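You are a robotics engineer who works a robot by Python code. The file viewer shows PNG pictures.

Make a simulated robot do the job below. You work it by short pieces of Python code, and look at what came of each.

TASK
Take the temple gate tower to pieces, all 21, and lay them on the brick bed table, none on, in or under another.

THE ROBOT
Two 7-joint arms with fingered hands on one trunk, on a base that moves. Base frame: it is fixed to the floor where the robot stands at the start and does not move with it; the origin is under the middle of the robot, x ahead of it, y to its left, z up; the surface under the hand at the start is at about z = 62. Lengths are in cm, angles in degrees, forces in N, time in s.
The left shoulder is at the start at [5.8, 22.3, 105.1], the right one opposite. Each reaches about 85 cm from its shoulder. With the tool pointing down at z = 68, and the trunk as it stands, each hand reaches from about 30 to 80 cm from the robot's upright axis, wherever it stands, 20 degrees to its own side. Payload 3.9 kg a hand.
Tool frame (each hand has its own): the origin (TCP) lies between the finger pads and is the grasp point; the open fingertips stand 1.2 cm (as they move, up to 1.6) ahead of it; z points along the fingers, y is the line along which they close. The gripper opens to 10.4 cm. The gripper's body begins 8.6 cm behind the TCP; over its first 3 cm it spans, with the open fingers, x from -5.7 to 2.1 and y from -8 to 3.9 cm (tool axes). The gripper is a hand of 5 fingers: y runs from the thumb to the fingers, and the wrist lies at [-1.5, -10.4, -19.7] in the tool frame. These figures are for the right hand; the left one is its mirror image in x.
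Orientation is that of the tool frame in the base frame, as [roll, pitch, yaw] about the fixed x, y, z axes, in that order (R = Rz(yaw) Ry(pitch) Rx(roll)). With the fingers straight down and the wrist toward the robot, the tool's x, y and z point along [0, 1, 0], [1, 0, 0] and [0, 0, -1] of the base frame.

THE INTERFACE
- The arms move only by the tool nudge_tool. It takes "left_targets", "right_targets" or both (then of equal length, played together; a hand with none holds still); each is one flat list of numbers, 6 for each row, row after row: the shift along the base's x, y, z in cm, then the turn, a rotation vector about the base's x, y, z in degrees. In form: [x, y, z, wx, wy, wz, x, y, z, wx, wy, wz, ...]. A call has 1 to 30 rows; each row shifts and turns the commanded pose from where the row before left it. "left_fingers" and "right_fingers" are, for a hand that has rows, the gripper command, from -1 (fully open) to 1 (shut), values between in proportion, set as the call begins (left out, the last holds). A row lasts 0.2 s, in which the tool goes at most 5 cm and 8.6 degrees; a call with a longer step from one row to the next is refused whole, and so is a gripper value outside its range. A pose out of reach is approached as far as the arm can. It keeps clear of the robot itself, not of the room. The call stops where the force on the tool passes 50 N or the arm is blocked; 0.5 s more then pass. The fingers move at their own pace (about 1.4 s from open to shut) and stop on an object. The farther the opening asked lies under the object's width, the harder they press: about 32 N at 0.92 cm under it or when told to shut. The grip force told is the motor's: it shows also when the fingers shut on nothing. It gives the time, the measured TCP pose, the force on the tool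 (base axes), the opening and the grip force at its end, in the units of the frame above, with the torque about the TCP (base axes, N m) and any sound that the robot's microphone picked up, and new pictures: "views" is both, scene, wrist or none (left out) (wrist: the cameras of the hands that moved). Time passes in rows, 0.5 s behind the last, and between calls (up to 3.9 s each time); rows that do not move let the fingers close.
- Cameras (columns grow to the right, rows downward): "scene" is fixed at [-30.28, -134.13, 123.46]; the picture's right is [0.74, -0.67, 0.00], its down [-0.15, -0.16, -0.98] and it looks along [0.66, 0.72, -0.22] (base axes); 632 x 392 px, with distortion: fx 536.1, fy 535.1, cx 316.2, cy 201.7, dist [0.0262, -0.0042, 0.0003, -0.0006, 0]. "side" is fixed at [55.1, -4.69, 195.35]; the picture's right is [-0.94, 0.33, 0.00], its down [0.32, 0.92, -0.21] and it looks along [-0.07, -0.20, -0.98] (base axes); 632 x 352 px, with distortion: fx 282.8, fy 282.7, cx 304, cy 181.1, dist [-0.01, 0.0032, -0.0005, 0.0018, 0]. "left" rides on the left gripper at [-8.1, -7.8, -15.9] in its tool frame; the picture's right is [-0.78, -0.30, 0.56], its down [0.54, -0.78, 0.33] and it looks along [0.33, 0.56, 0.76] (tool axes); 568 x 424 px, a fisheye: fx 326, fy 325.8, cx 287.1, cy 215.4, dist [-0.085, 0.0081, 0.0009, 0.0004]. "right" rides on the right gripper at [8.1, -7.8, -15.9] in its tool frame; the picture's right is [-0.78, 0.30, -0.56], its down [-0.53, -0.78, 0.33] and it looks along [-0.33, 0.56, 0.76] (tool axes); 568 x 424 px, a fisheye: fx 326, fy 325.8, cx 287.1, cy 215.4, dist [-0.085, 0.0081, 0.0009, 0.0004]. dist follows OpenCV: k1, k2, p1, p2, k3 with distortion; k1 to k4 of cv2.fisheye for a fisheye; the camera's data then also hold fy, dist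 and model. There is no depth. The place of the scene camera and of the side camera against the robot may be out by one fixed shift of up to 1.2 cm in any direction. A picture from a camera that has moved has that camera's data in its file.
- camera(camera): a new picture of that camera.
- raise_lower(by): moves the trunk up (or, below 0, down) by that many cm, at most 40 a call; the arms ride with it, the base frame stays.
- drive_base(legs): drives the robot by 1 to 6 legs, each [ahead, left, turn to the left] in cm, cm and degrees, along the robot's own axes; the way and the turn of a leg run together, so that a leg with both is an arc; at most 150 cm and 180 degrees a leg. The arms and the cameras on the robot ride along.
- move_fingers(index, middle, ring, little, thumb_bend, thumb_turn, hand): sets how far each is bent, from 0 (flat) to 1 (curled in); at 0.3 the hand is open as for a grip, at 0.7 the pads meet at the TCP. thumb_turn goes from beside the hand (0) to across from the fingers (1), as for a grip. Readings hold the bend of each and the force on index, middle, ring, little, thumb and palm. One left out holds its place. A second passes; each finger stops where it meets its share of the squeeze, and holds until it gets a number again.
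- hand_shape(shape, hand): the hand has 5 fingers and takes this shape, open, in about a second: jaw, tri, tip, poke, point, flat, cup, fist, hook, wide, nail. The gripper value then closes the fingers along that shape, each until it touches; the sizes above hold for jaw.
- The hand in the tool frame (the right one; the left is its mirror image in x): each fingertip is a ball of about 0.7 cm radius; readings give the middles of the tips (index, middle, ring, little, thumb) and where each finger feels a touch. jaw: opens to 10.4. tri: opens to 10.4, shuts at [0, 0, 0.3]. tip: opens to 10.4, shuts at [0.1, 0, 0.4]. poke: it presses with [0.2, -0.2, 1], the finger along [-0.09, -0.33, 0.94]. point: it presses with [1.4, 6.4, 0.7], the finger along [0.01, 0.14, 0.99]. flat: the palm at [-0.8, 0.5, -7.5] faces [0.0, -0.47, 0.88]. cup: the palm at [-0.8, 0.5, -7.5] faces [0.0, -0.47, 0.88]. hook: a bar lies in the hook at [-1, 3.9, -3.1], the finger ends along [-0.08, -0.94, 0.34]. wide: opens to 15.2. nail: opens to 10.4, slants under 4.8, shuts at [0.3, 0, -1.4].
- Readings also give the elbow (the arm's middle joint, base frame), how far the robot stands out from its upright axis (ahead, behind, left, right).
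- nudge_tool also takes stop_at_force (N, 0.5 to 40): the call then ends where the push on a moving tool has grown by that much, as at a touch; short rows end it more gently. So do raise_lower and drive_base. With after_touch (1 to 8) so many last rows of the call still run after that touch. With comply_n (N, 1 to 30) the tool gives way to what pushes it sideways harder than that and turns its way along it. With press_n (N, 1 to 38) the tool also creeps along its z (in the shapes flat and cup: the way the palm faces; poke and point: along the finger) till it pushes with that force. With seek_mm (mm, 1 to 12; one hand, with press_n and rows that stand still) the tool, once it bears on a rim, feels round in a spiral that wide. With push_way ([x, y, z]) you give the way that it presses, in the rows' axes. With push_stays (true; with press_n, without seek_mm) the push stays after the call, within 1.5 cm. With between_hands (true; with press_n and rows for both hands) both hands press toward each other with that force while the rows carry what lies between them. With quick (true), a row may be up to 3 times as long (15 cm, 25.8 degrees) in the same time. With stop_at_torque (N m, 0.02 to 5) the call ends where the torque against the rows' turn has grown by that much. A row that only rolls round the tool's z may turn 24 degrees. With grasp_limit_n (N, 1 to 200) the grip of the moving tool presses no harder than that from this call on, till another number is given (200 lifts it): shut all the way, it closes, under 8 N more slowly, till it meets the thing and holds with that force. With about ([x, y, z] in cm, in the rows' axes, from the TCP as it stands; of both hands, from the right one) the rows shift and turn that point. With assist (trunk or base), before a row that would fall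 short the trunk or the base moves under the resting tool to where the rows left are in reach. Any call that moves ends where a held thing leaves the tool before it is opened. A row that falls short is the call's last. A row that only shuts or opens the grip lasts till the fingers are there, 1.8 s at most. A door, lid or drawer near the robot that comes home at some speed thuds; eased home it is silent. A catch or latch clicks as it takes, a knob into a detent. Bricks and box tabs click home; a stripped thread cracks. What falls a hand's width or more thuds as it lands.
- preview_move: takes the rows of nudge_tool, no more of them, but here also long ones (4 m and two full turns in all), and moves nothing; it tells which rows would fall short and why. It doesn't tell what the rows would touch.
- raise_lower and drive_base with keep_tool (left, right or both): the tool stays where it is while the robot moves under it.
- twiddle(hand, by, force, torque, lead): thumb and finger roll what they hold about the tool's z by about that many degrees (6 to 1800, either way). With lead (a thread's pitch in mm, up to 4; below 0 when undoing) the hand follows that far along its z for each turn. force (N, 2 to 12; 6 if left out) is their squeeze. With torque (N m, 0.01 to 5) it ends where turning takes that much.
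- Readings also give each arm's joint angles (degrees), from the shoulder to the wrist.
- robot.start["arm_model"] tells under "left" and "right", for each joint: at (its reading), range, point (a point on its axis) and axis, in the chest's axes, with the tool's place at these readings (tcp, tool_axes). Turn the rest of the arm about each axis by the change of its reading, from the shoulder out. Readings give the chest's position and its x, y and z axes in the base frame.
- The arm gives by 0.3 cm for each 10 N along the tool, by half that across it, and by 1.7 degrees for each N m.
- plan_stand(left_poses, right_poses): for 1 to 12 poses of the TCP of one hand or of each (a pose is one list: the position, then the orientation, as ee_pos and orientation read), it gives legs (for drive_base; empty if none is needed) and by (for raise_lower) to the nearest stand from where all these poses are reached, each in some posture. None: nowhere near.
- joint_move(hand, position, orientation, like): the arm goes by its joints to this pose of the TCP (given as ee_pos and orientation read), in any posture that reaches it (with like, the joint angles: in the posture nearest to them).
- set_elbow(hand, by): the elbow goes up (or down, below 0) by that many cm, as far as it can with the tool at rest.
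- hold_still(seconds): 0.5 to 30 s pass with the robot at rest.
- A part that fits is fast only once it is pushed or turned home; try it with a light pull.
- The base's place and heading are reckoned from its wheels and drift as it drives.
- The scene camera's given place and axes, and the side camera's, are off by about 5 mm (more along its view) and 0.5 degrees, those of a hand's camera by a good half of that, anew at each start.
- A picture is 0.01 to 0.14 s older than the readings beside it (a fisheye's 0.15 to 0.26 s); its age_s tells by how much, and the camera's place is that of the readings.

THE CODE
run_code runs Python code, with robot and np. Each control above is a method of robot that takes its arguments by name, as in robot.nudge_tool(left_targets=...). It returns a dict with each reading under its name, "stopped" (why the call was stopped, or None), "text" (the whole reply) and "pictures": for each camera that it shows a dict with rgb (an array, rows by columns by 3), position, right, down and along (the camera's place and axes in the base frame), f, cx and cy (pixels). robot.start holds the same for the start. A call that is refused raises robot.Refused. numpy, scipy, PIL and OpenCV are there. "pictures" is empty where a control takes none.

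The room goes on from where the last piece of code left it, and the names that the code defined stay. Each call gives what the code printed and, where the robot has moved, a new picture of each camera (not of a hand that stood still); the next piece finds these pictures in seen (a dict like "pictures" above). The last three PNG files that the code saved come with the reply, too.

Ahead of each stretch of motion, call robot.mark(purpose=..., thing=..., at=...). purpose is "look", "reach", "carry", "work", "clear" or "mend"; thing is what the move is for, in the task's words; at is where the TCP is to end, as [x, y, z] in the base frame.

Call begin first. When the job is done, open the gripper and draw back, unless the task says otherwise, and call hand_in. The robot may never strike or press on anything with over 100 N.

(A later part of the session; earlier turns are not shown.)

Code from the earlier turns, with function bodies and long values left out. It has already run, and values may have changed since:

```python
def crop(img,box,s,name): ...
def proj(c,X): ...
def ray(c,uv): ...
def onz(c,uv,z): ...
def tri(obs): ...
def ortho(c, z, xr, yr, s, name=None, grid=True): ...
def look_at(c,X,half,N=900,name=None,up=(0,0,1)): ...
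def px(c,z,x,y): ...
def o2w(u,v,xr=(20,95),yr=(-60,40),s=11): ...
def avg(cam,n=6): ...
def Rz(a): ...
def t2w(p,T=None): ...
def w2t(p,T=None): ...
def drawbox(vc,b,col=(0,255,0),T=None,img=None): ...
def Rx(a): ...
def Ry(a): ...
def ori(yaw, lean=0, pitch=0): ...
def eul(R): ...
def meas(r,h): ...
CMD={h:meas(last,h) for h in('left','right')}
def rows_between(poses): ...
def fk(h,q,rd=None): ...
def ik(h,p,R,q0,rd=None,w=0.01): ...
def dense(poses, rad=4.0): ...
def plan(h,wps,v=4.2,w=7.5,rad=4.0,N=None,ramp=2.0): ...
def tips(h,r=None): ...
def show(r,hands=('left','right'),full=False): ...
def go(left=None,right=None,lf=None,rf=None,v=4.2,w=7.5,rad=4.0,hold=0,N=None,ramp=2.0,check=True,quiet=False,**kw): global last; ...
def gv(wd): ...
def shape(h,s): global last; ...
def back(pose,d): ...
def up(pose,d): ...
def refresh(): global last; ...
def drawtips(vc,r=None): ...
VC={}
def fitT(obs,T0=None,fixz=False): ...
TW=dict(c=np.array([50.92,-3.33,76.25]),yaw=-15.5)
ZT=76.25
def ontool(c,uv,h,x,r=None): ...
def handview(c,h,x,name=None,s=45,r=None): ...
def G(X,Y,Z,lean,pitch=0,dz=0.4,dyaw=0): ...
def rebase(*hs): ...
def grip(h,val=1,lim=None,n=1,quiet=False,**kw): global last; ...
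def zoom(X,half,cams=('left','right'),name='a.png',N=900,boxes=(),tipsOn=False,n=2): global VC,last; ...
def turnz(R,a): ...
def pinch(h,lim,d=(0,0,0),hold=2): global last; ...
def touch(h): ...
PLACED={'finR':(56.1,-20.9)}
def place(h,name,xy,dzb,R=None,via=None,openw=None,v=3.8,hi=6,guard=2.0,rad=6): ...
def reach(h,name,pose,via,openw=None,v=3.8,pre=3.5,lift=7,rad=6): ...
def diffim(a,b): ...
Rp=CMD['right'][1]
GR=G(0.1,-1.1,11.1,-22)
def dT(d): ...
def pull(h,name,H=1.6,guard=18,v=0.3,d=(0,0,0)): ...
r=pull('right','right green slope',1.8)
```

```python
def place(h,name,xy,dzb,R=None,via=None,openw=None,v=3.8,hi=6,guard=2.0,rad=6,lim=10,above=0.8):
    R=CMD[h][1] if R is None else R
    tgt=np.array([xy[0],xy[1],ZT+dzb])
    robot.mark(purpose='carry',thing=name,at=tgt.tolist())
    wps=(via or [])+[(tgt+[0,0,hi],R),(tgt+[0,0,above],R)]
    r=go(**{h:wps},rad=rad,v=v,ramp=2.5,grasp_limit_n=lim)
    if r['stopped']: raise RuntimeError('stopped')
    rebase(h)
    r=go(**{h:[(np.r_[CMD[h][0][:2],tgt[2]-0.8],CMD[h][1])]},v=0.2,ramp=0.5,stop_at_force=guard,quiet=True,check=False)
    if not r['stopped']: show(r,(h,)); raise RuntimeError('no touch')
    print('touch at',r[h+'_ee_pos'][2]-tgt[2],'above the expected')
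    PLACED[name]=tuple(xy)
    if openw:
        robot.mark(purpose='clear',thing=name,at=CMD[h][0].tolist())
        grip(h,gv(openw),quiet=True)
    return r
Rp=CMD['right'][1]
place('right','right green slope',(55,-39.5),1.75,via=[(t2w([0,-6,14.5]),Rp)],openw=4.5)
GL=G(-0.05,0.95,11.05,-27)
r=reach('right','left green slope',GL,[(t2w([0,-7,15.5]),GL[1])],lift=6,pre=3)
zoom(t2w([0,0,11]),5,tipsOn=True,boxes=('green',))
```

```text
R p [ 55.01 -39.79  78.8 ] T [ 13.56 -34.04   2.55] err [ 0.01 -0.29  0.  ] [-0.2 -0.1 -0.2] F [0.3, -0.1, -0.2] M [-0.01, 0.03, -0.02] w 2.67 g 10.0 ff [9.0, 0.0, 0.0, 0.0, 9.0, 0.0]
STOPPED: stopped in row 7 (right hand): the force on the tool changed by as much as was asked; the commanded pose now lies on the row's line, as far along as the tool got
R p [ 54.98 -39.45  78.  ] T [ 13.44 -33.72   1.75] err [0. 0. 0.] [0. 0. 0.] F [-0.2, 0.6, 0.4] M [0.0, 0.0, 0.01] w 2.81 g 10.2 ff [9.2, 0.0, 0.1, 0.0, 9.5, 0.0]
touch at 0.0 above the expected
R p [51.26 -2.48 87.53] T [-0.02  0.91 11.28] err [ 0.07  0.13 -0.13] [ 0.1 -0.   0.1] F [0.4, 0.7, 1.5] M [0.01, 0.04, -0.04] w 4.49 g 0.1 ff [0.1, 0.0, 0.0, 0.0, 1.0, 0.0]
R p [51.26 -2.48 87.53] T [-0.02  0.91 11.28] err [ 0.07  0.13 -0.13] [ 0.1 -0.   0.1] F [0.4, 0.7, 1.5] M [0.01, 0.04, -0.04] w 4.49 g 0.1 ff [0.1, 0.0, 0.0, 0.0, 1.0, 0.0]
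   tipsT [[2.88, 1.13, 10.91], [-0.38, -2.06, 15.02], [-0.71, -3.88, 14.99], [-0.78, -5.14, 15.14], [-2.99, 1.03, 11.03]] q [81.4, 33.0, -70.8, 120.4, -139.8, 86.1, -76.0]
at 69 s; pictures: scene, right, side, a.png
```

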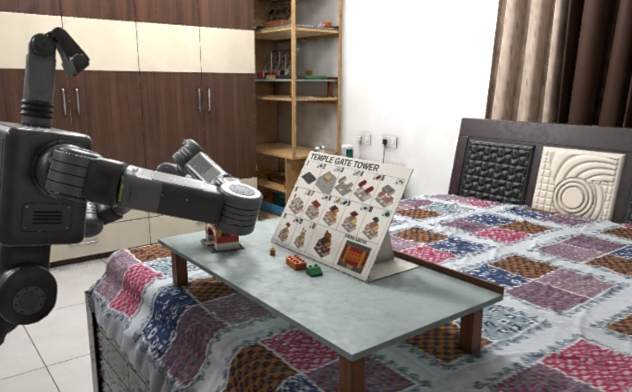

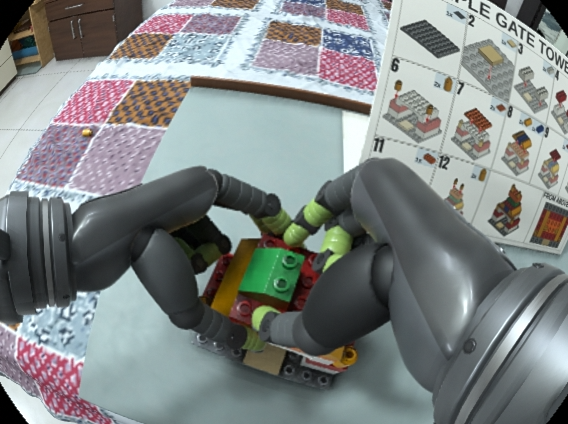

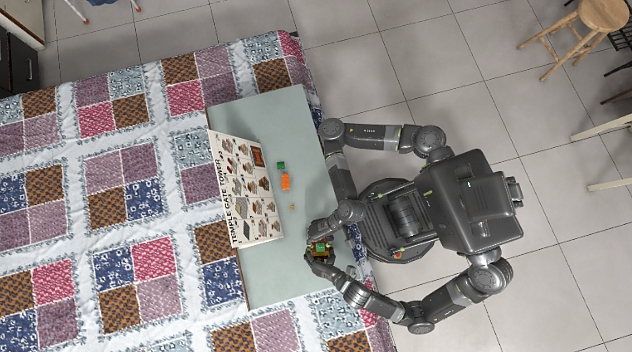

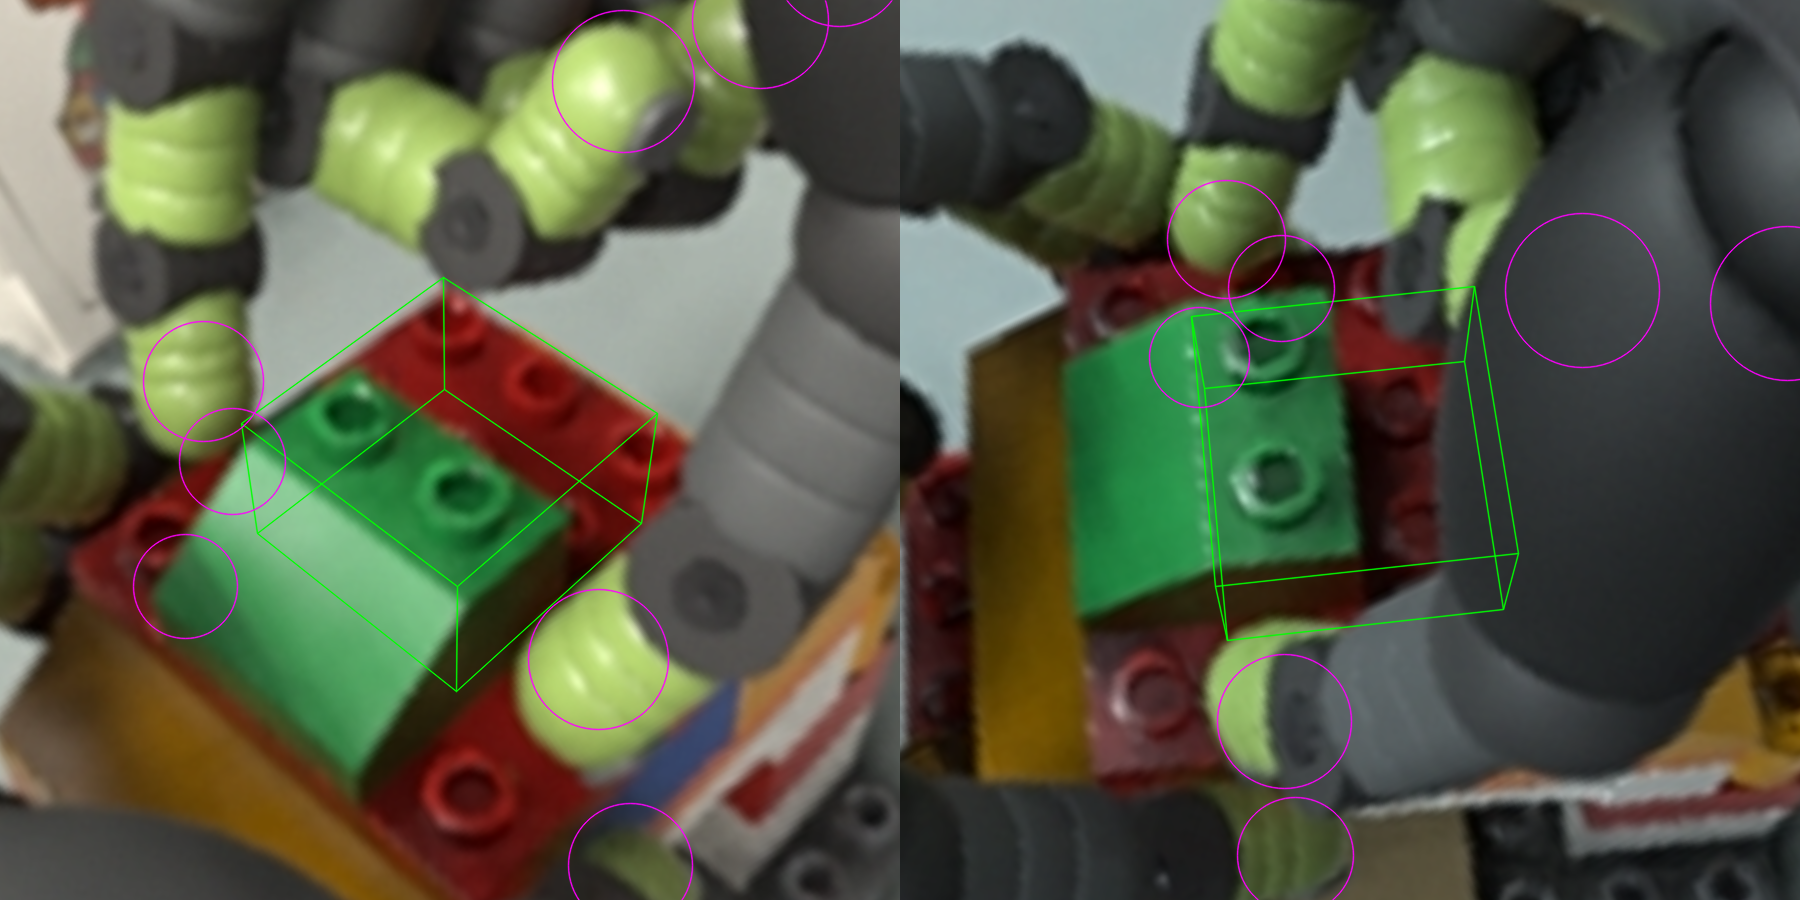

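```python
r=pinch('right',18,dT([0.05,-0.05,0.22]),hold=6)
if min(r['right_finger forces'][0],r['right_finger forces'][4])>4 and r['right_grip_width']<3.1:
    r=pull('right','left green slope',1.8)
zoom(t2w([0,0,11]),5)
```

```text
R p [51.26 -2.56 87.54] T [ 0.    0.83 11.29] err [ 0.03  0.11 -0.34] [0.  0.  0.1] F [-1.6, -0.3, 0.1] M [-0.01, 0.07, -0.03] w 3.49 g 18.2 ff [14.5, 0.0, 0.0, 0.0, 16.1, 0.1]
   tipsT [[2.57, 1.09, 11.01], [-0.4, -2.56, 15.87], [-0.73, -4.18, 15.83], [-0.72, -5.48, 15.86], [-2.79, 1.1, 11.02]] q [81.6, 33.1, -70.6, 120.5, -139.4, 86.3, -76.0]
   touchT [[2.69, 0.98, 10.13], None, None, None, [-3.0, 0.98, 10.01]] t 70.7
at 71 s; pictures: scene, right, side, a.png
```

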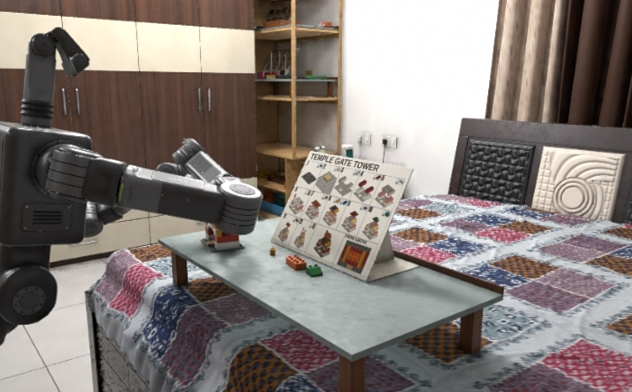

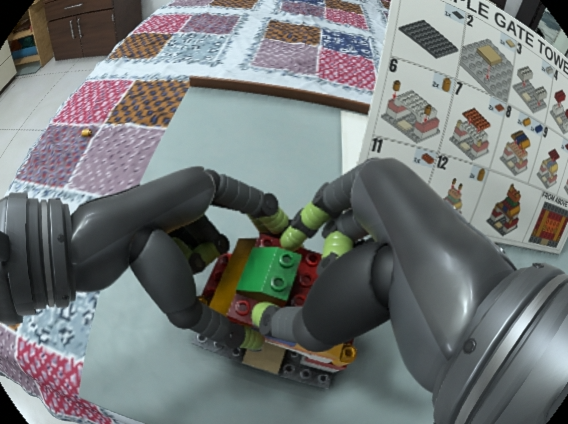

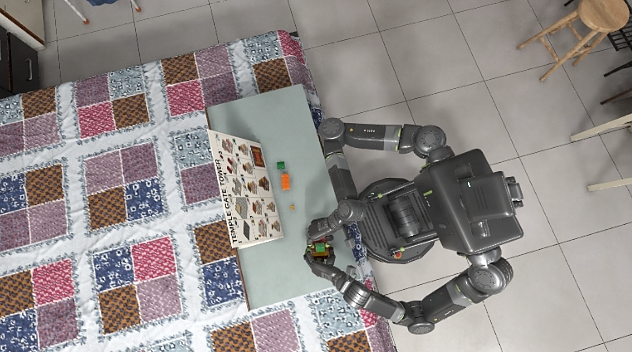

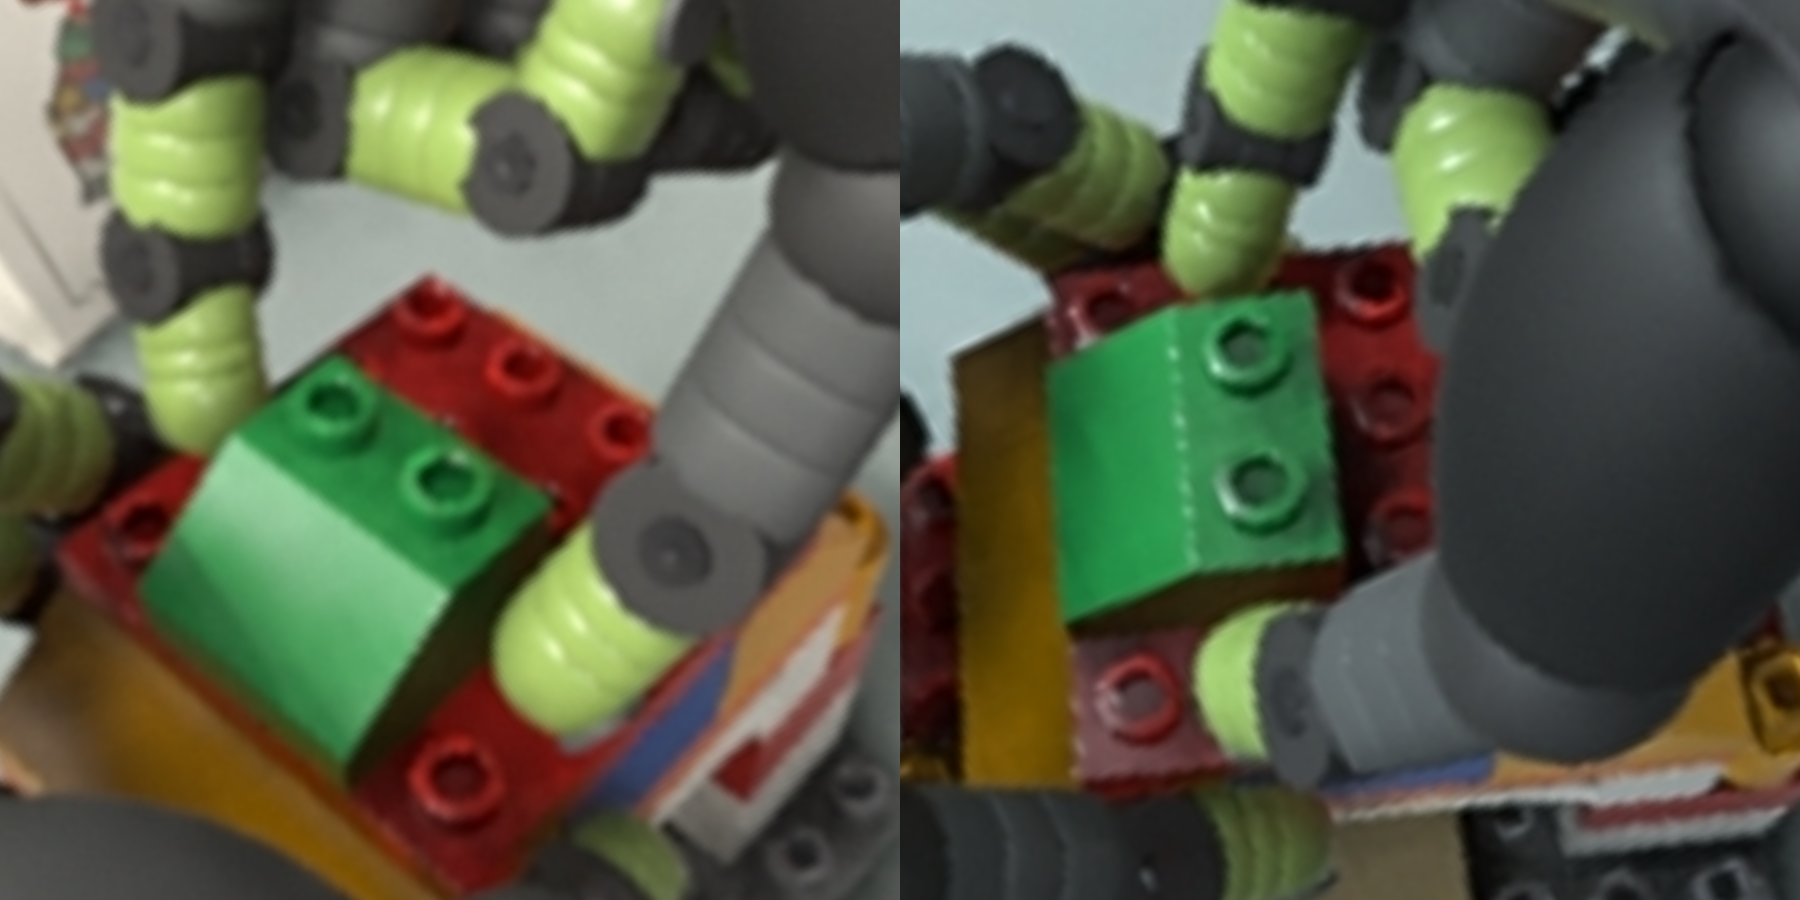

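```python
robot.mark(purpose='mend',thing='left green slope',at=(CMD['right'][0]+[0,0,0.1]).tolist())
r=pinch('right',4,dT([0,0.1,0.1]),hold=5)
zoom(t2w([0,0,11]),5)
```

```text
R p [51.25 -2.53 87.63] T [-0.02  0.86 11.38] err [-0.    0.04 -0.35] [ 0.1 -0.1  0.2] F [-1.2, 0.1, -0.4] M [-0.03, 0.0, -0.03] w 3.59 g 3.5 ff [3.3, 0.0, 0.0, 0.0, 4.8, 0.1]
   tipsT [[2.63, 1.03, 11.09], [-0.27, -2.46, 16.0], [-0.51, -4.31, 15.89], [-0.59, -5.49, 15.94], [-2.77, 1.07, 10.96]] q [81.6, 33.0, -70.7, 120.5, -139.5, 86.3, -76.0]
   touchT [[2.71, 0.95, 10.1], None, None, None, [-3.05, 0.94, 10.05]] t 72.4
at 72 s; pictures: scene, side, a.png
```

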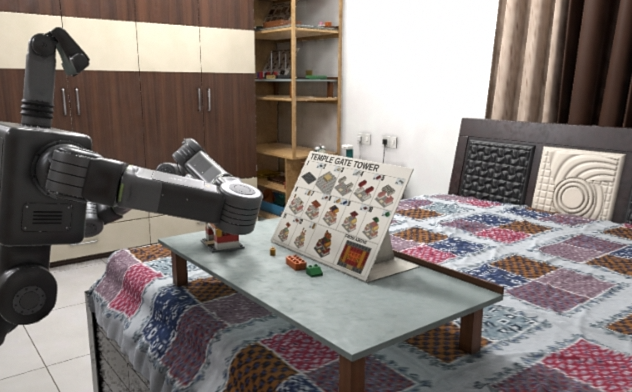

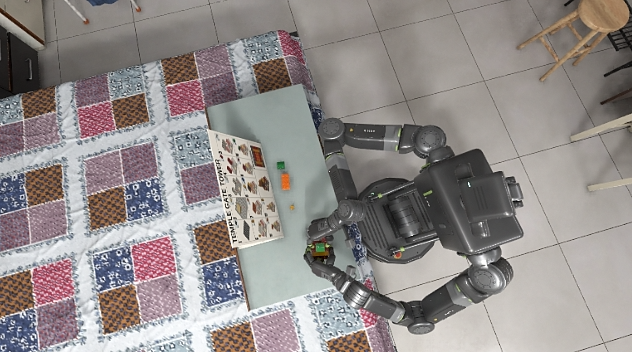

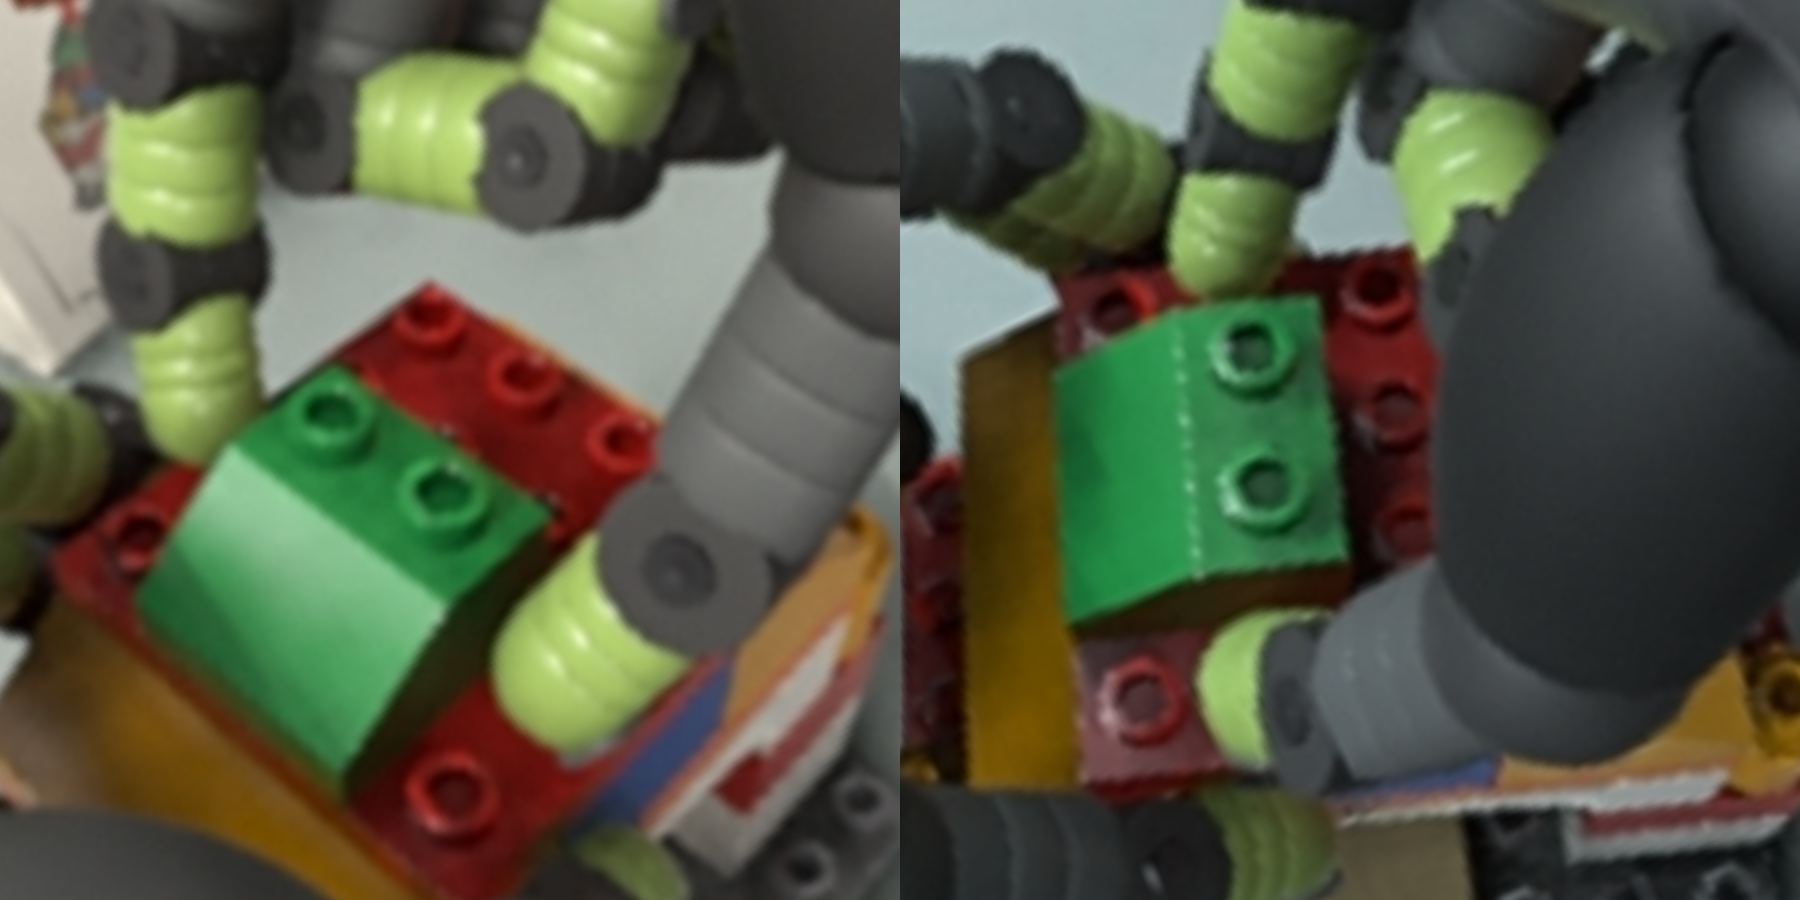

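```python
r=go(right=[(CMD['right'][0]+dT([0,0.12,0.15]),CMD['right'][1])],rf=gv(4.3),N=2)
show(r,('right',),True)
r=pinch('right',18,hold=5)
zoom(t2w([0,0,11]),5)
```

```text
R p [51.46 -2.4  87.86] T [ 0.15  1.04 11.61] err [ 0.17  0.06 -0.27] [ 0.  -0.2  0.1] F [0.1, 0.7, 0.1] M [0.02, 0.01, 0.0] w 4.32 g 0.1 ff [0.0, 0.0, 0.0, 0.0, 0.0, 0.0]
R p [51.46 -2.4  87.86] T [ 0.15  1.04 11.61] err [ 0.17  0.06 -0.27] [ 0.  -0.2  0.1] F [0.1, 0.7, 0.1] M [0.02, 0.01, 0.0] w 4.32 g 0.1 ff [0.0, 0.0, 0.0, 0.0, 0.0, 0.0]
   tipsT [[2.9, 1.33, 11.26], [-0.24, -1.87, 15.4], [-0.55, -3.8, 15.48], [-0.66, -5.06, 15.56], [-2.75, 1.2, 11.36]] q [81.9, 32.7, -70.5, 120.1, -139.2, 86.4, -76.2]
R p [51.46 -2.4  87.83] T [ 0.15  1.04 11.58] err [ 0.17  0.06 -0.3 ] [ 0.1 -0.1  0.2] F [0.3, 0.2, -0.1] M [0.01, 0.0, -0.03] w 2.55 g 17.8 ff [16.4, 0.1, 0.0, 0.0, 15.6, 0.0]
   tipsT [[1.78, 1.25, 11.17], [-0.17, -2.26, 16.31], [-0.4, -4.05, 16.23], [-0.56, -5.28, 16.03], [-2.25, 1.17, 11.27]] q [81.9, 32.7, -70.5, 120.1, -139.2, 86.4, -76.2]
   touchT [[1.33, 1.19, 11.22], None, None, None, [-1.8, 1.14, 11.31]] t 75.8
at 76 s; pictures: scene, right, side, a.png
```

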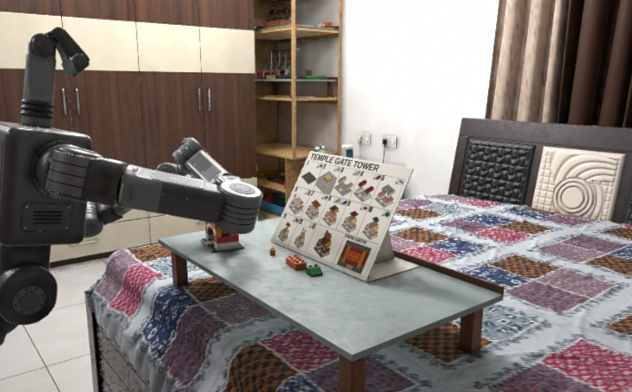

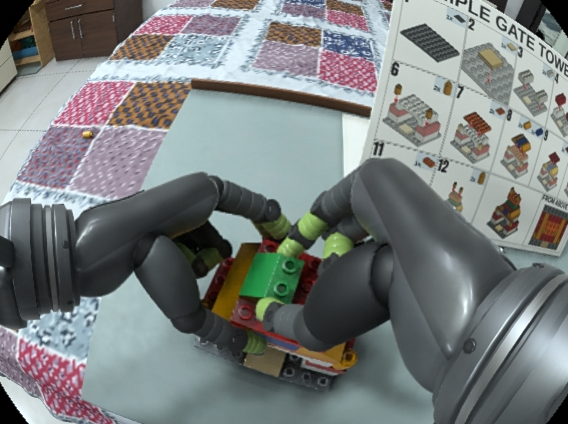

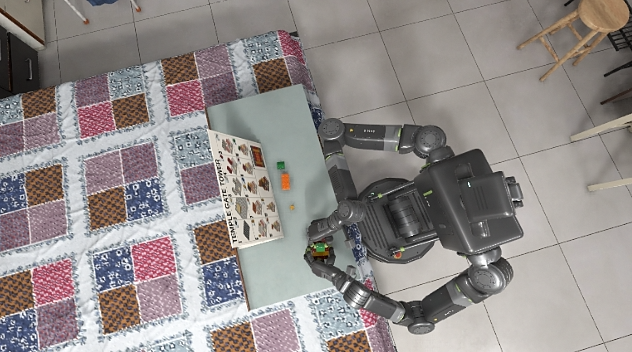

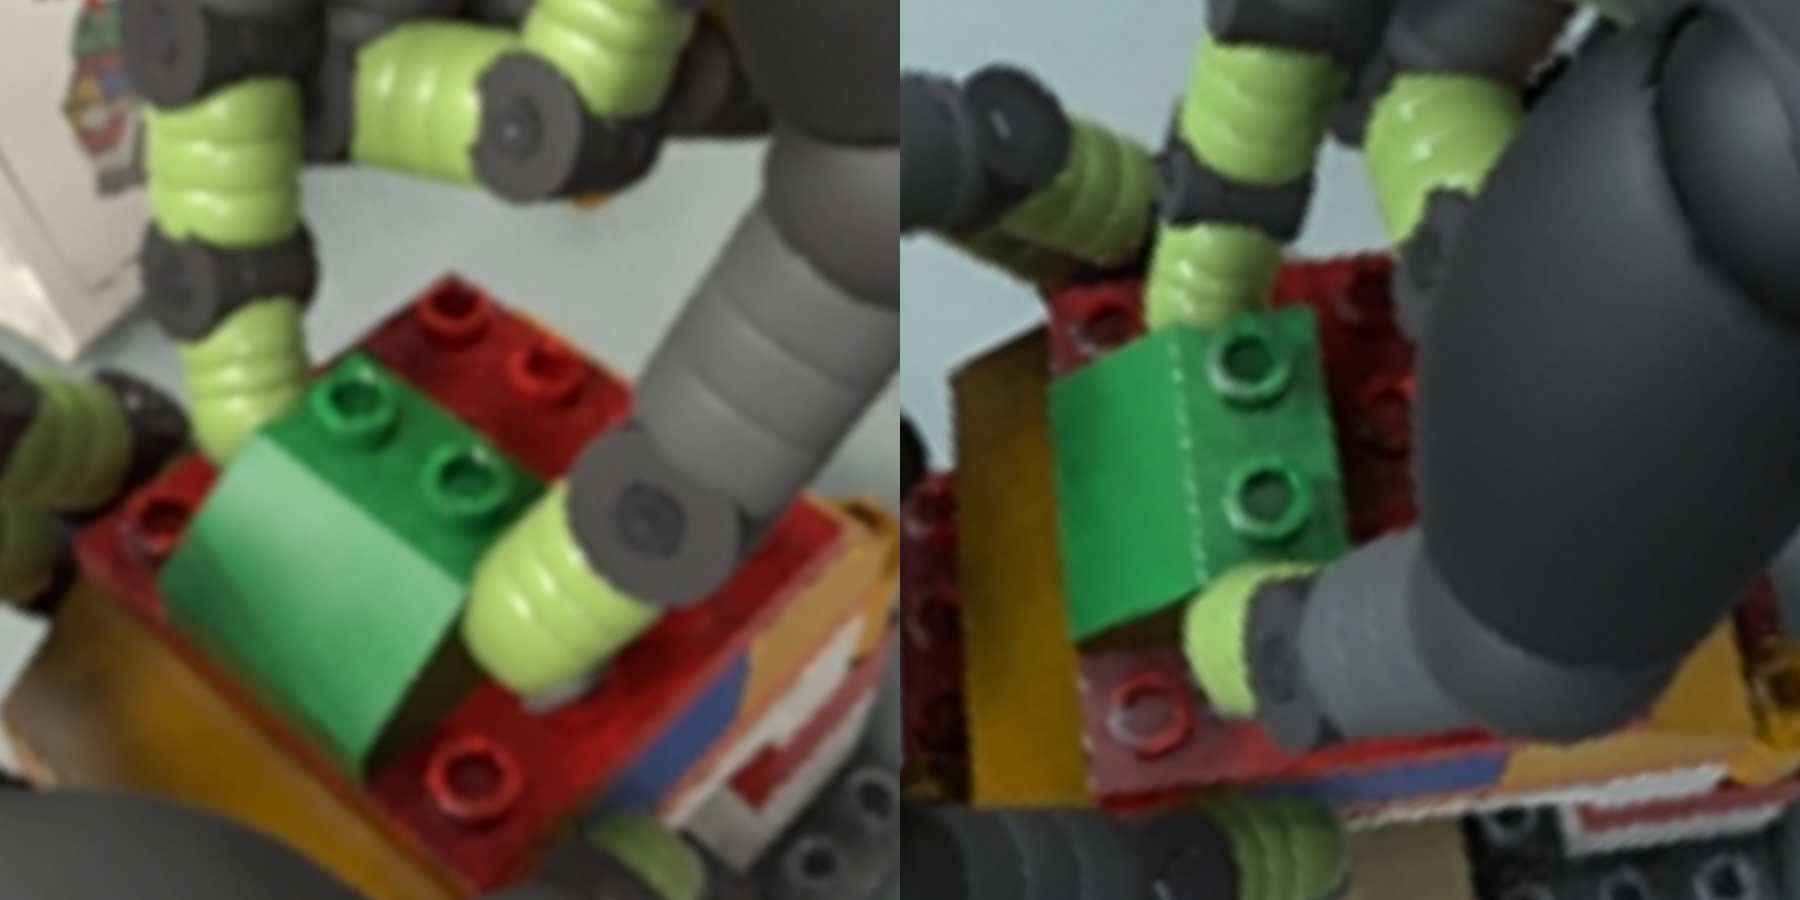

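```python
r=pull('right','left green slope',1.5)
r=pinch('right',9,hold=0)
zoom(t2w([0,0,11]),5)
```

```text
heard pop
R p [51.24 -2.5  89.6 ] T [-0.03  0.89 13.35] err [-0.05 -0.04 -0.03] [ 0.  -0.2  0.1] F [0.2, -0.3, 0.3] M [-0.03, -0.01, 0.05] w 2.48 g 17.9 ff [16.4, 0.0, 0.1, 0.0, 16.4, 0.0]
heard pop
L p [51.36 -1.87 84.18] T [-0.09  1.52  7.93] err [ 0.02 -0.04  0.12] [-0.4 -0.1  0.4] F [-0.5, -0.5, -2.1] M [0.01, 0.04, -0.01] w 5.07 g 25.2 ff [12.7, 11.8, 0.1, 0.1, 24.5, 0.0]
   touchT [[1.24, 1.11, 12.93], None, None, None, [-1.95, 0.92, 12.99]] t 77.5
R p [51.23 -2.49 89.58] T [-0.05  0.89 13.33] err [-0.06 -0.03 -0.05] [ 0.1 -0.1  0.2] F [-0.7, -0.3, 0.5] M [0.02, 0.04, -0.01] w 2.56 g 9.8 ff [10.2, 0.1, 0.0, 0.0, 10.2, 0.0]
   tipsT [[1.68, 1.06, 12.99], [-0.22, -2.48, 18.07], [-0.52, -4.38, 18.08], [-0.6, -5.68, 17.99], [-2.38, 1.09, 13.05]] q [83.7, 32.5, -69.3, 120.5, -136.9, 88.0, -76.4]
   touchT [[1.18, 1.24, 13.05], None, None, None, [-1.91, 1.08, 13.15]] t 78.2
at 78 s; pictures: scene, right, side, a.png
```

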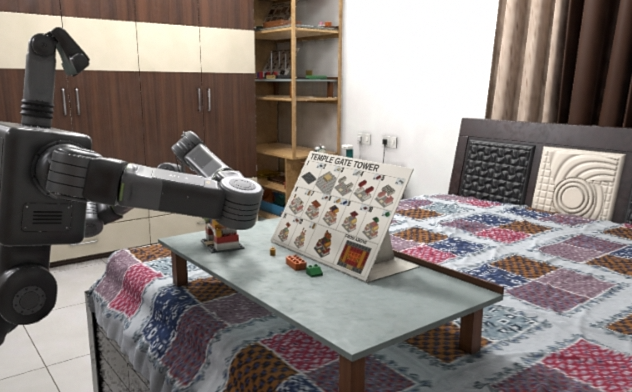

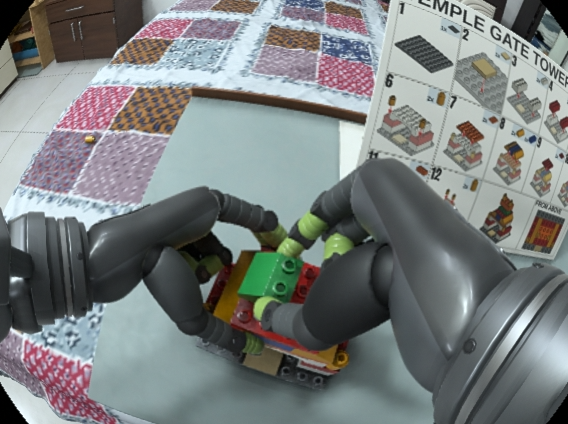

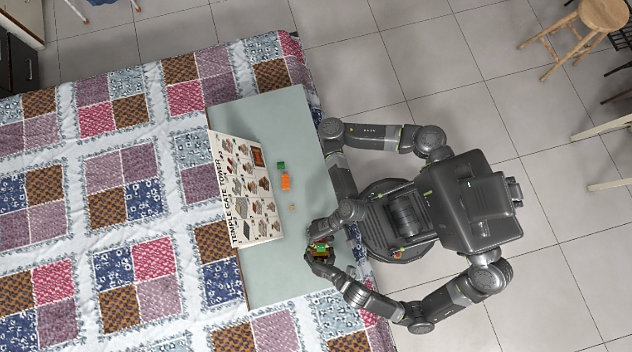

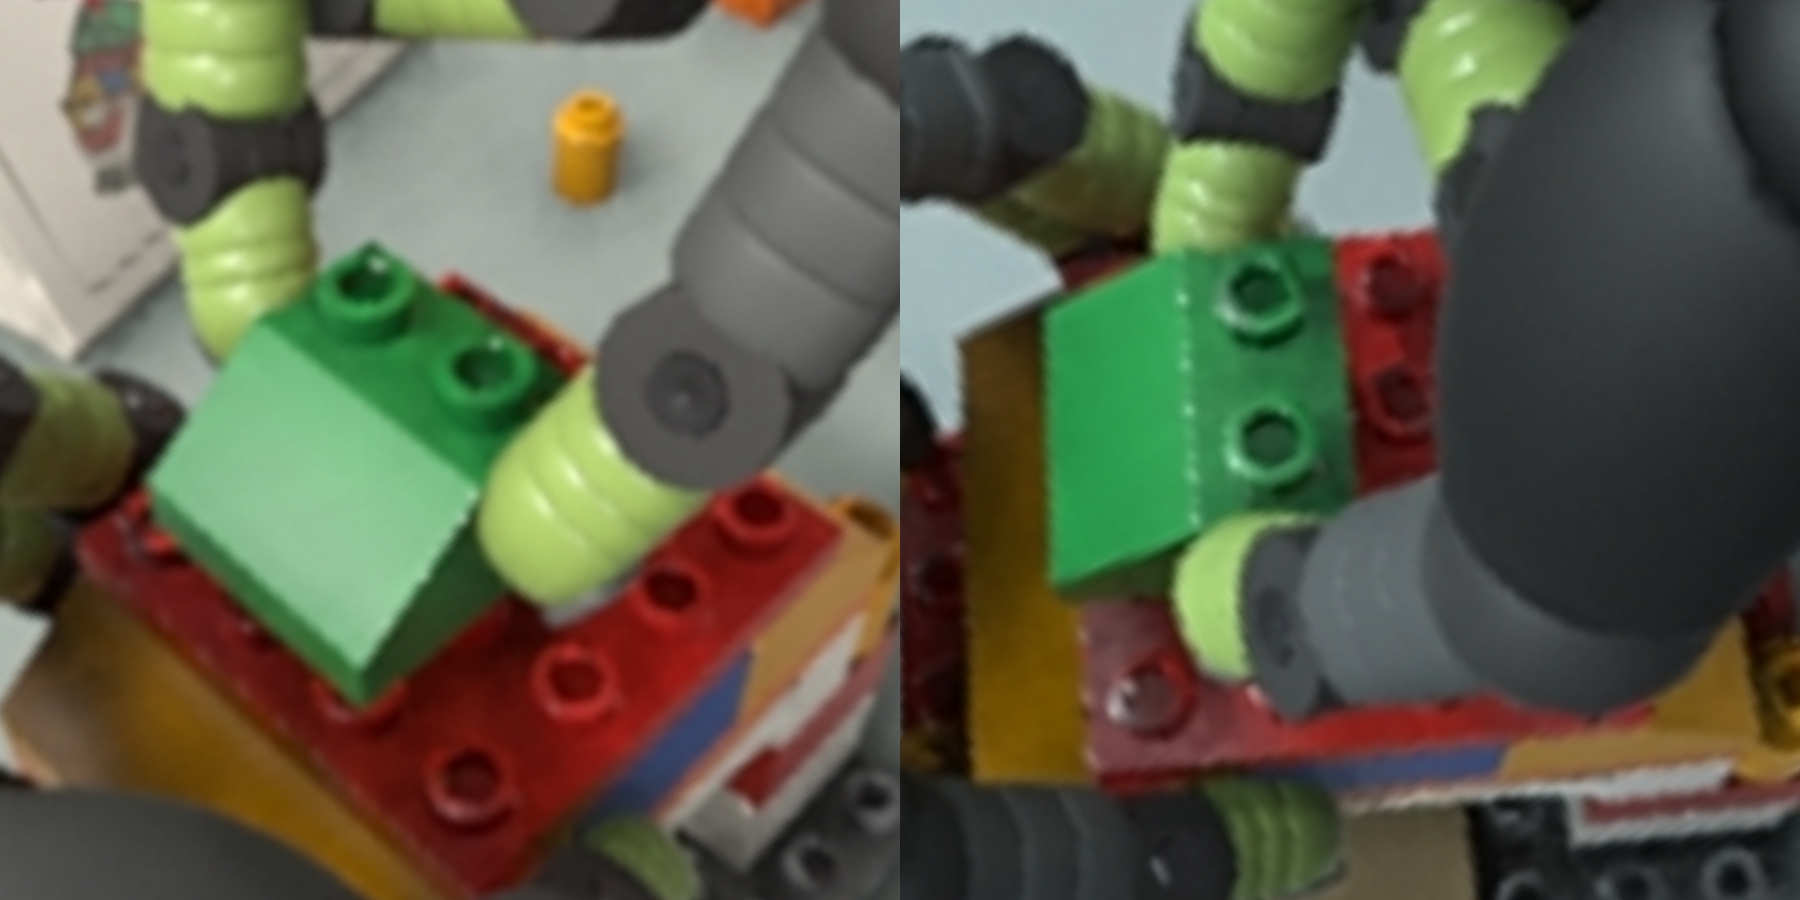

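```python
Rp=CMD['right'][1]
place('right','left green slope',(54.3,-46),1.9,R=Rz(-6)@Rp,via=[(t2w([0,-6,14.5]),Rp)],openw=4.6,lim=9)
RP=G(-0.2,-1.75,9.4,-22)
r=reach('right','red plate',RP,[(t2w([0,-8,14.5]),RP[1])],lift=6,pre=3,openw=8.2)
zoom(t2w([0,-1,9]),5.5,tipsOn=True,boxes=('rplate',),n=3)
```

```text
R p [ 54.18 -45.97  79.01] T [ 14.42 -40.22   2.76] err [-0.12  0.03  0.06] [-0.   0.2  0.1] F [-0.7, -0.7, -0.2] M [0.04, 0.04, 0.01] w 2.39 g 9.4 ff [8.3, 0.0, 0.0, 0.0, 8.3, 0.0]
STOPPED: stopped in row 6 (right hand): the force on the tool changed by as much as was asked; the commanded pose now lies on the row's line, as far along as the tool got
R p [ 54.4  -45.89  78.22] T [ 14.61 -40.08   1.97] err [0. 0. 0.] [0. 0. 0.] F [0.1, 0.9, -0.3] M [0.0, -0.01, 0.0] w 2.53 g 8.8 ff [8.8, 0.0, 0.0, 0.0, 8.9, 0.0]
touch at 0.06999999999999318 above the expected
R p [50.17 -5.1  85.78] T [-0.37 -1.91  9.53] err [-0.17  0.04 -0.24] [ 0.2 -0.1 -0. ] F [-0.1, 0.4, 0.7] M [0.05, 0.0, 0.01] w 8.39 g 0.1 ff [0.0, 0.1, 0.0, 0.0, 0.0, 0.0]
R p [50.17 -5.1  85.78] T [-0.37 -1.91  9.53] err [-0.17  0.04 -0.24] [ 0.2 -0.1 -0. ] F [-0.1, 0.4, 0.7] M [0.05, 0.0, 0.01] w 8.39 g 0.1 ff [0.0, 0.1, 0.0, 0.0, 0.0, 0.0]
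   tipsT [[4.48, -1.74, 9.1], [-0.82, -4.53, 13.55], [-1.11, -6.36, 13.63], [-1.25, -7.53, 13.93], [-5.18, -1.81, 9.25]] q [78.4, 35.1, -69.1, 122.6, -140.3, 90.2, -80.0]
at 90 s; pictures: scene, right, side, a.png
```

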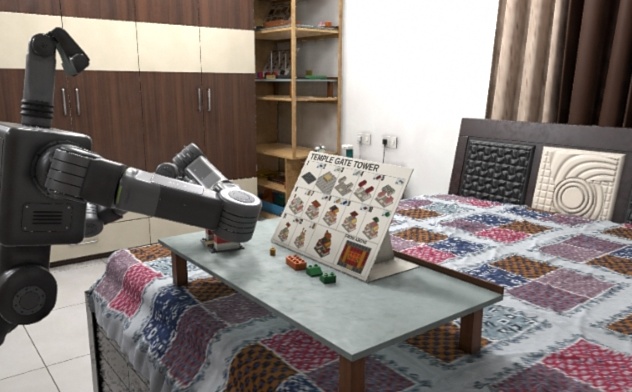

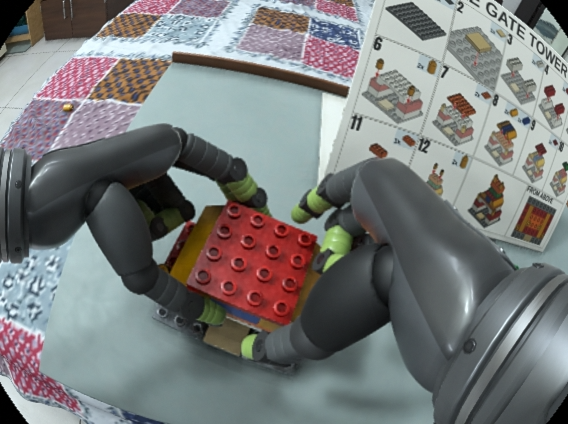

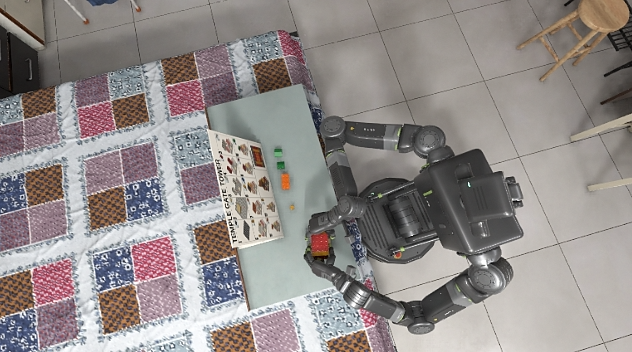

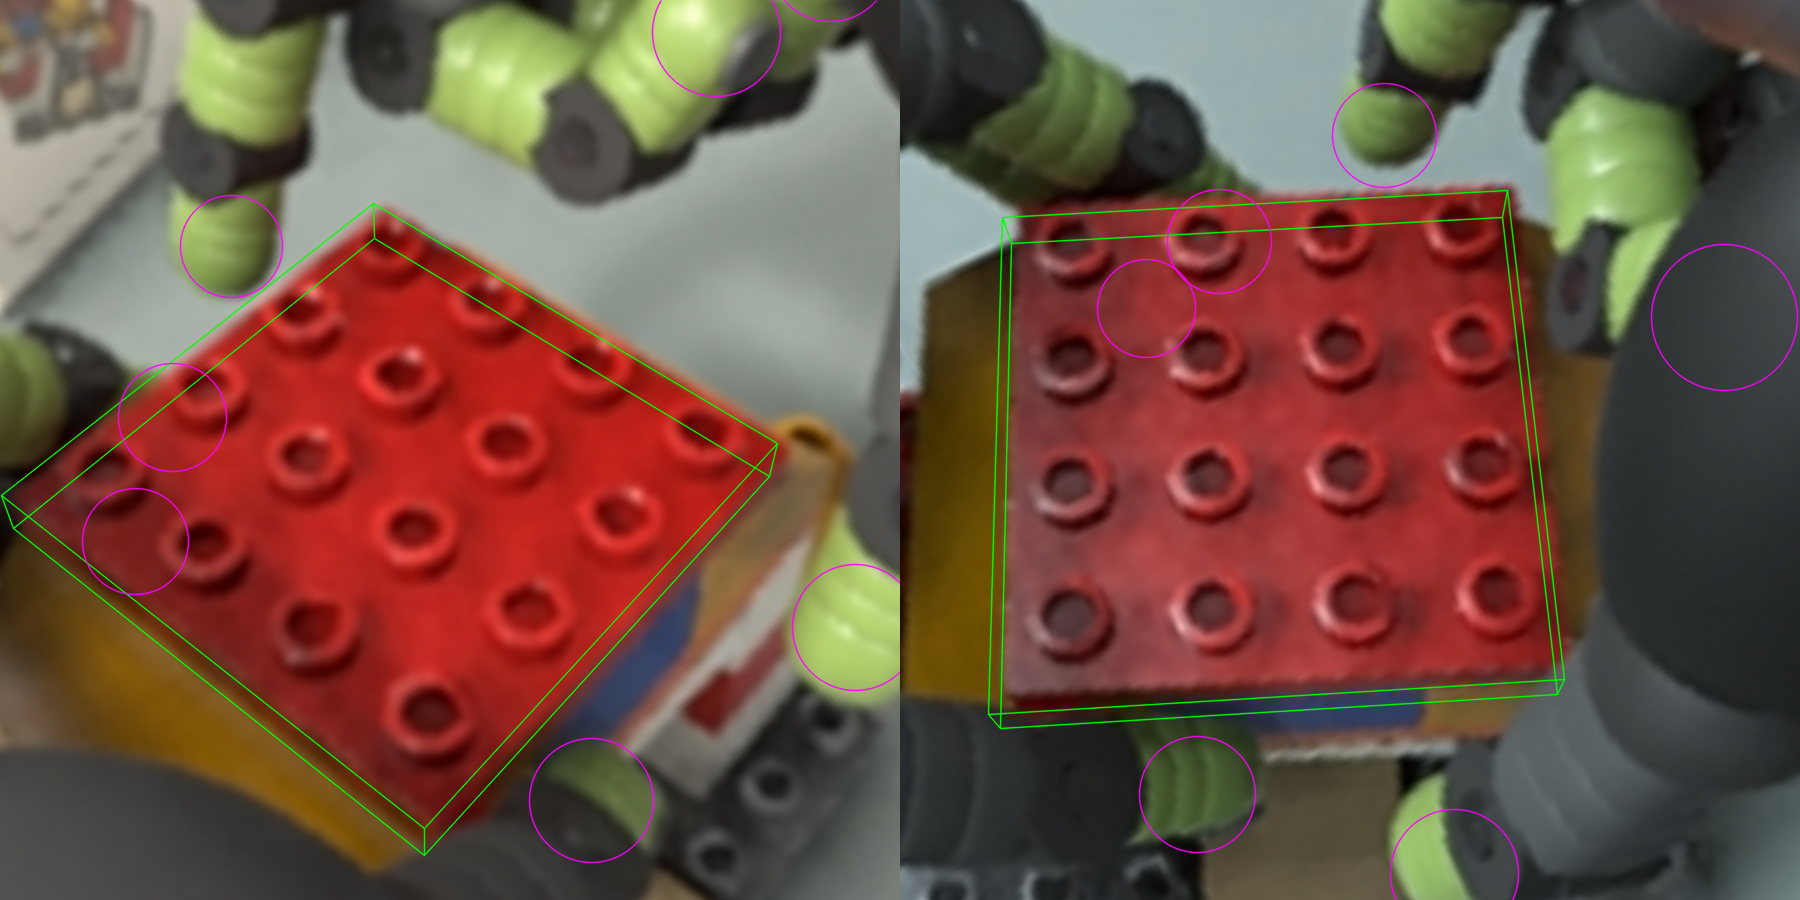

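```python
L_,R_=VC['left'],VC['right']
Xs=[2.4,.8,-.8,-2.4]
pr=[[(1073,240),(1204,236),(1333,230),(1459,226)],[(1072,358),(1206,351),(1340,346),(1470,339)],[(1071,484),(1208,476),(1346,470),(1485,461)],[(1069,616),(1211,610),(1354,603),(1497,595)]]
pl=[[(103,470),(203,544),(313,624),(429,712)],[(207,388),(309,454),(413,529),(527,607)],[(302,311),(401,373),(507,441),(621,513)],[(392,242),(488,299),(589,361),(702,427)]]
oR=[(R_,(Xs[i],Xs[j],9.96),(pr[i][j][0]-900,pr[i][j][1])) for i in range(4) for j in range(4)]
oL=[(L_,(Xs[j],Xs[i],9.96),pl[i][j]) for i in range(4) for j in range(4)]
print(TW); fitT(oR);fitT(oL);fitT(oL+oR)
print(w2t(tri([(L_,(429,712)),(R_,(169,616))])[0]),w2t(tri([(L_,(222,243)),(R_,(487,118))])[0]))
print(w2t(tri([(L_,(787,447)),(R_,(668,667))])[0]),w2t(tri([(L_,(440,808)),(R_,(105,696))])[0]))
```

```text
{'c': array([51.04, -3.36, 76.25]), 'yaw': -15.5}
fit [ 51.16  -3.53  76.2  -15.94] res [ 0.  3. -1.  1. -0.  1.  3. -1. -1.  1. -0.  2. -1.  0.  3.  1. -2. -1.  0.  0.  1. -1. -1.  1. -2. -0.  0. -2.  0. -2. -0. -1.]
fit [ 50.84  -3.32  76.42 -15.58] res [ 2. -2.  2. -1.  0.  0.  1. -1.  0. -2. -2.  1.  1. -0.  2.  2. -1. -1. -1.  1. -1.  1. -2.  2. -3. -2. -2. -0.  2.  1.  0.  2.]
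fit [ 51.03  -3.51  76.22 -15.72] res [  0.  -9.  -2.  -9.  -6. -10.  -9. -12.  -3.  -7.  -8.  -6.  -7.  -8.  -9.  -8.  -5.  -5.  -7.  -4. -10.  -5. -13.  -5.  -9.  -5.  -9.  -3.  -8.  -4. -11.
  -3.  -0.  12.  -1.  10.   0.   9.   4.   7.  -1.  11.   0.  11.   1.   9.   4.   9.  -1.  10.   1.  10.   2.   9.   2.  11.  -0.  12.   2.  10.   3.   9.
   3.   9.]
[-2.33  2.26  9.82] [ 4.8  -1.81  8.94]
[-3.18 -3.27  9.56] [-3.14  2.98  9.74]
at 90 s; pictures: none, as the robot has not moved
```

```python
robot.mark(purpose='reach',thing='red plate',at=(CMD['right'][0]+[0,0,0.2]).tolist())
r=go(right=[(CMD['right'][0]+dT([0.15,0,0.2]),CMD['right'][1])],rf=gv(6.9),N=2)
show(r,('right',),True)
tz=w2t(tips('right'))[[0,4],2]; print(tz)
if 9.2<tz[0] and tz[1]<9.55:
    last=robot.nudge_tool(left_targets=[0.]*36,right_targets=[0.]*36,left_fingers=1,right_fingers=1,grasp_limit_n=32); show(last,full=True); touch('right'); touch('left')
zoom(t2w([0,-1,9]),5.5,n=3)
```

```text
R p [50.39 -5.26 86.02] T [-0.11 -2.    9.77] err [-0.09 -0.08 -0.2 ] [ 0.2 -0.1 -0. ] F [-0.2, -0.2, -0.1] M [-0.02, 0.01, -0.04] w 7.01 g 3.8 ff [0.1, 0.0, 0.0, 0.0, 0.1, 0.0]
R p [50.39 -5.26 86.02] T [-0.11 -2.    9.77] err [-0.09 -0.08 -0.2 ] [ 0.2 -0.1 -0. ] F [-0.2, -0.2, -0.1] M [-0.02, 0.01, -0.04] w 7.01 g 3.8 ff [0.1, 0.0, 0.0, 0.0, 0.1, 0.0]
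   tipsT [[4.02, -1.85, 9.42], [-0.52, -4.63, 13.91], [-0.74, -6.44, 13.97], [-0.86, -7.78, 14.1], [-4.19, -1.98, 9.45]] q [78.7, 35.2, -68.8, 122.5, -139.8, 90.2, -80.3]
[9.42 9.45]
L p [51.34 -2.07 84.23] T [-0.05  1.33  7.98] err [ 0.   -0.24  0.17] [-0.5 -0.1  0.2] F [1.9, -1.5, -1.6] M [0.02, 0.03, -0.06] w 4.77 g 32.1 ff [16.6, 15.0, 0.0, 0.0, 30.2, 0.1]
   tipsT [[3.34, 0.46, 8.37], [3.19, 1.61, 7.1], [-0.48, 7.98, 10.35], [-0.71, 9.12, 9.58], [-3.82, 1.04, 7.74]] q [46.8, 23.6, -34.8, 106.1, 59.8, -62.6, 48.2]
R p [50.25 -5.22 86.13] T [-0.26 -2.    9.88] err [-0.23 -0.04 -0.09] [ 0.2 -0.1  0.3] F [-1.0, 1.5, -0.7] M [0.04, -0.01, 0.12] w 4.86 g 31.7 ff [29.9, 0.0, 0.0, 0.0, 31.5, 0.0]
   tipsT [[3.28, -1.96, 9.51], [-0.51, -5.01, 14.83], [-0.78, -6.76, 14.88], [-0.96, -7.99, 14.94], [-3.94, -1.82, 9.6]] q [78.7, 35.2, -68.8, 122.5, -139.8, 90.0, -80.5]
   touchT [[2.87, -2.06, 9.45], None, None, None, [-3.46, -1.89, 9.61]] t 93.3
   touchT [[2.82, 0.48, 8.34], [2.98, 1.59, 7.02], None, None, [-3.32, 1.08, 7.85]] t 93.3
at 93 s; pictures: scene, right, side, a.png
```

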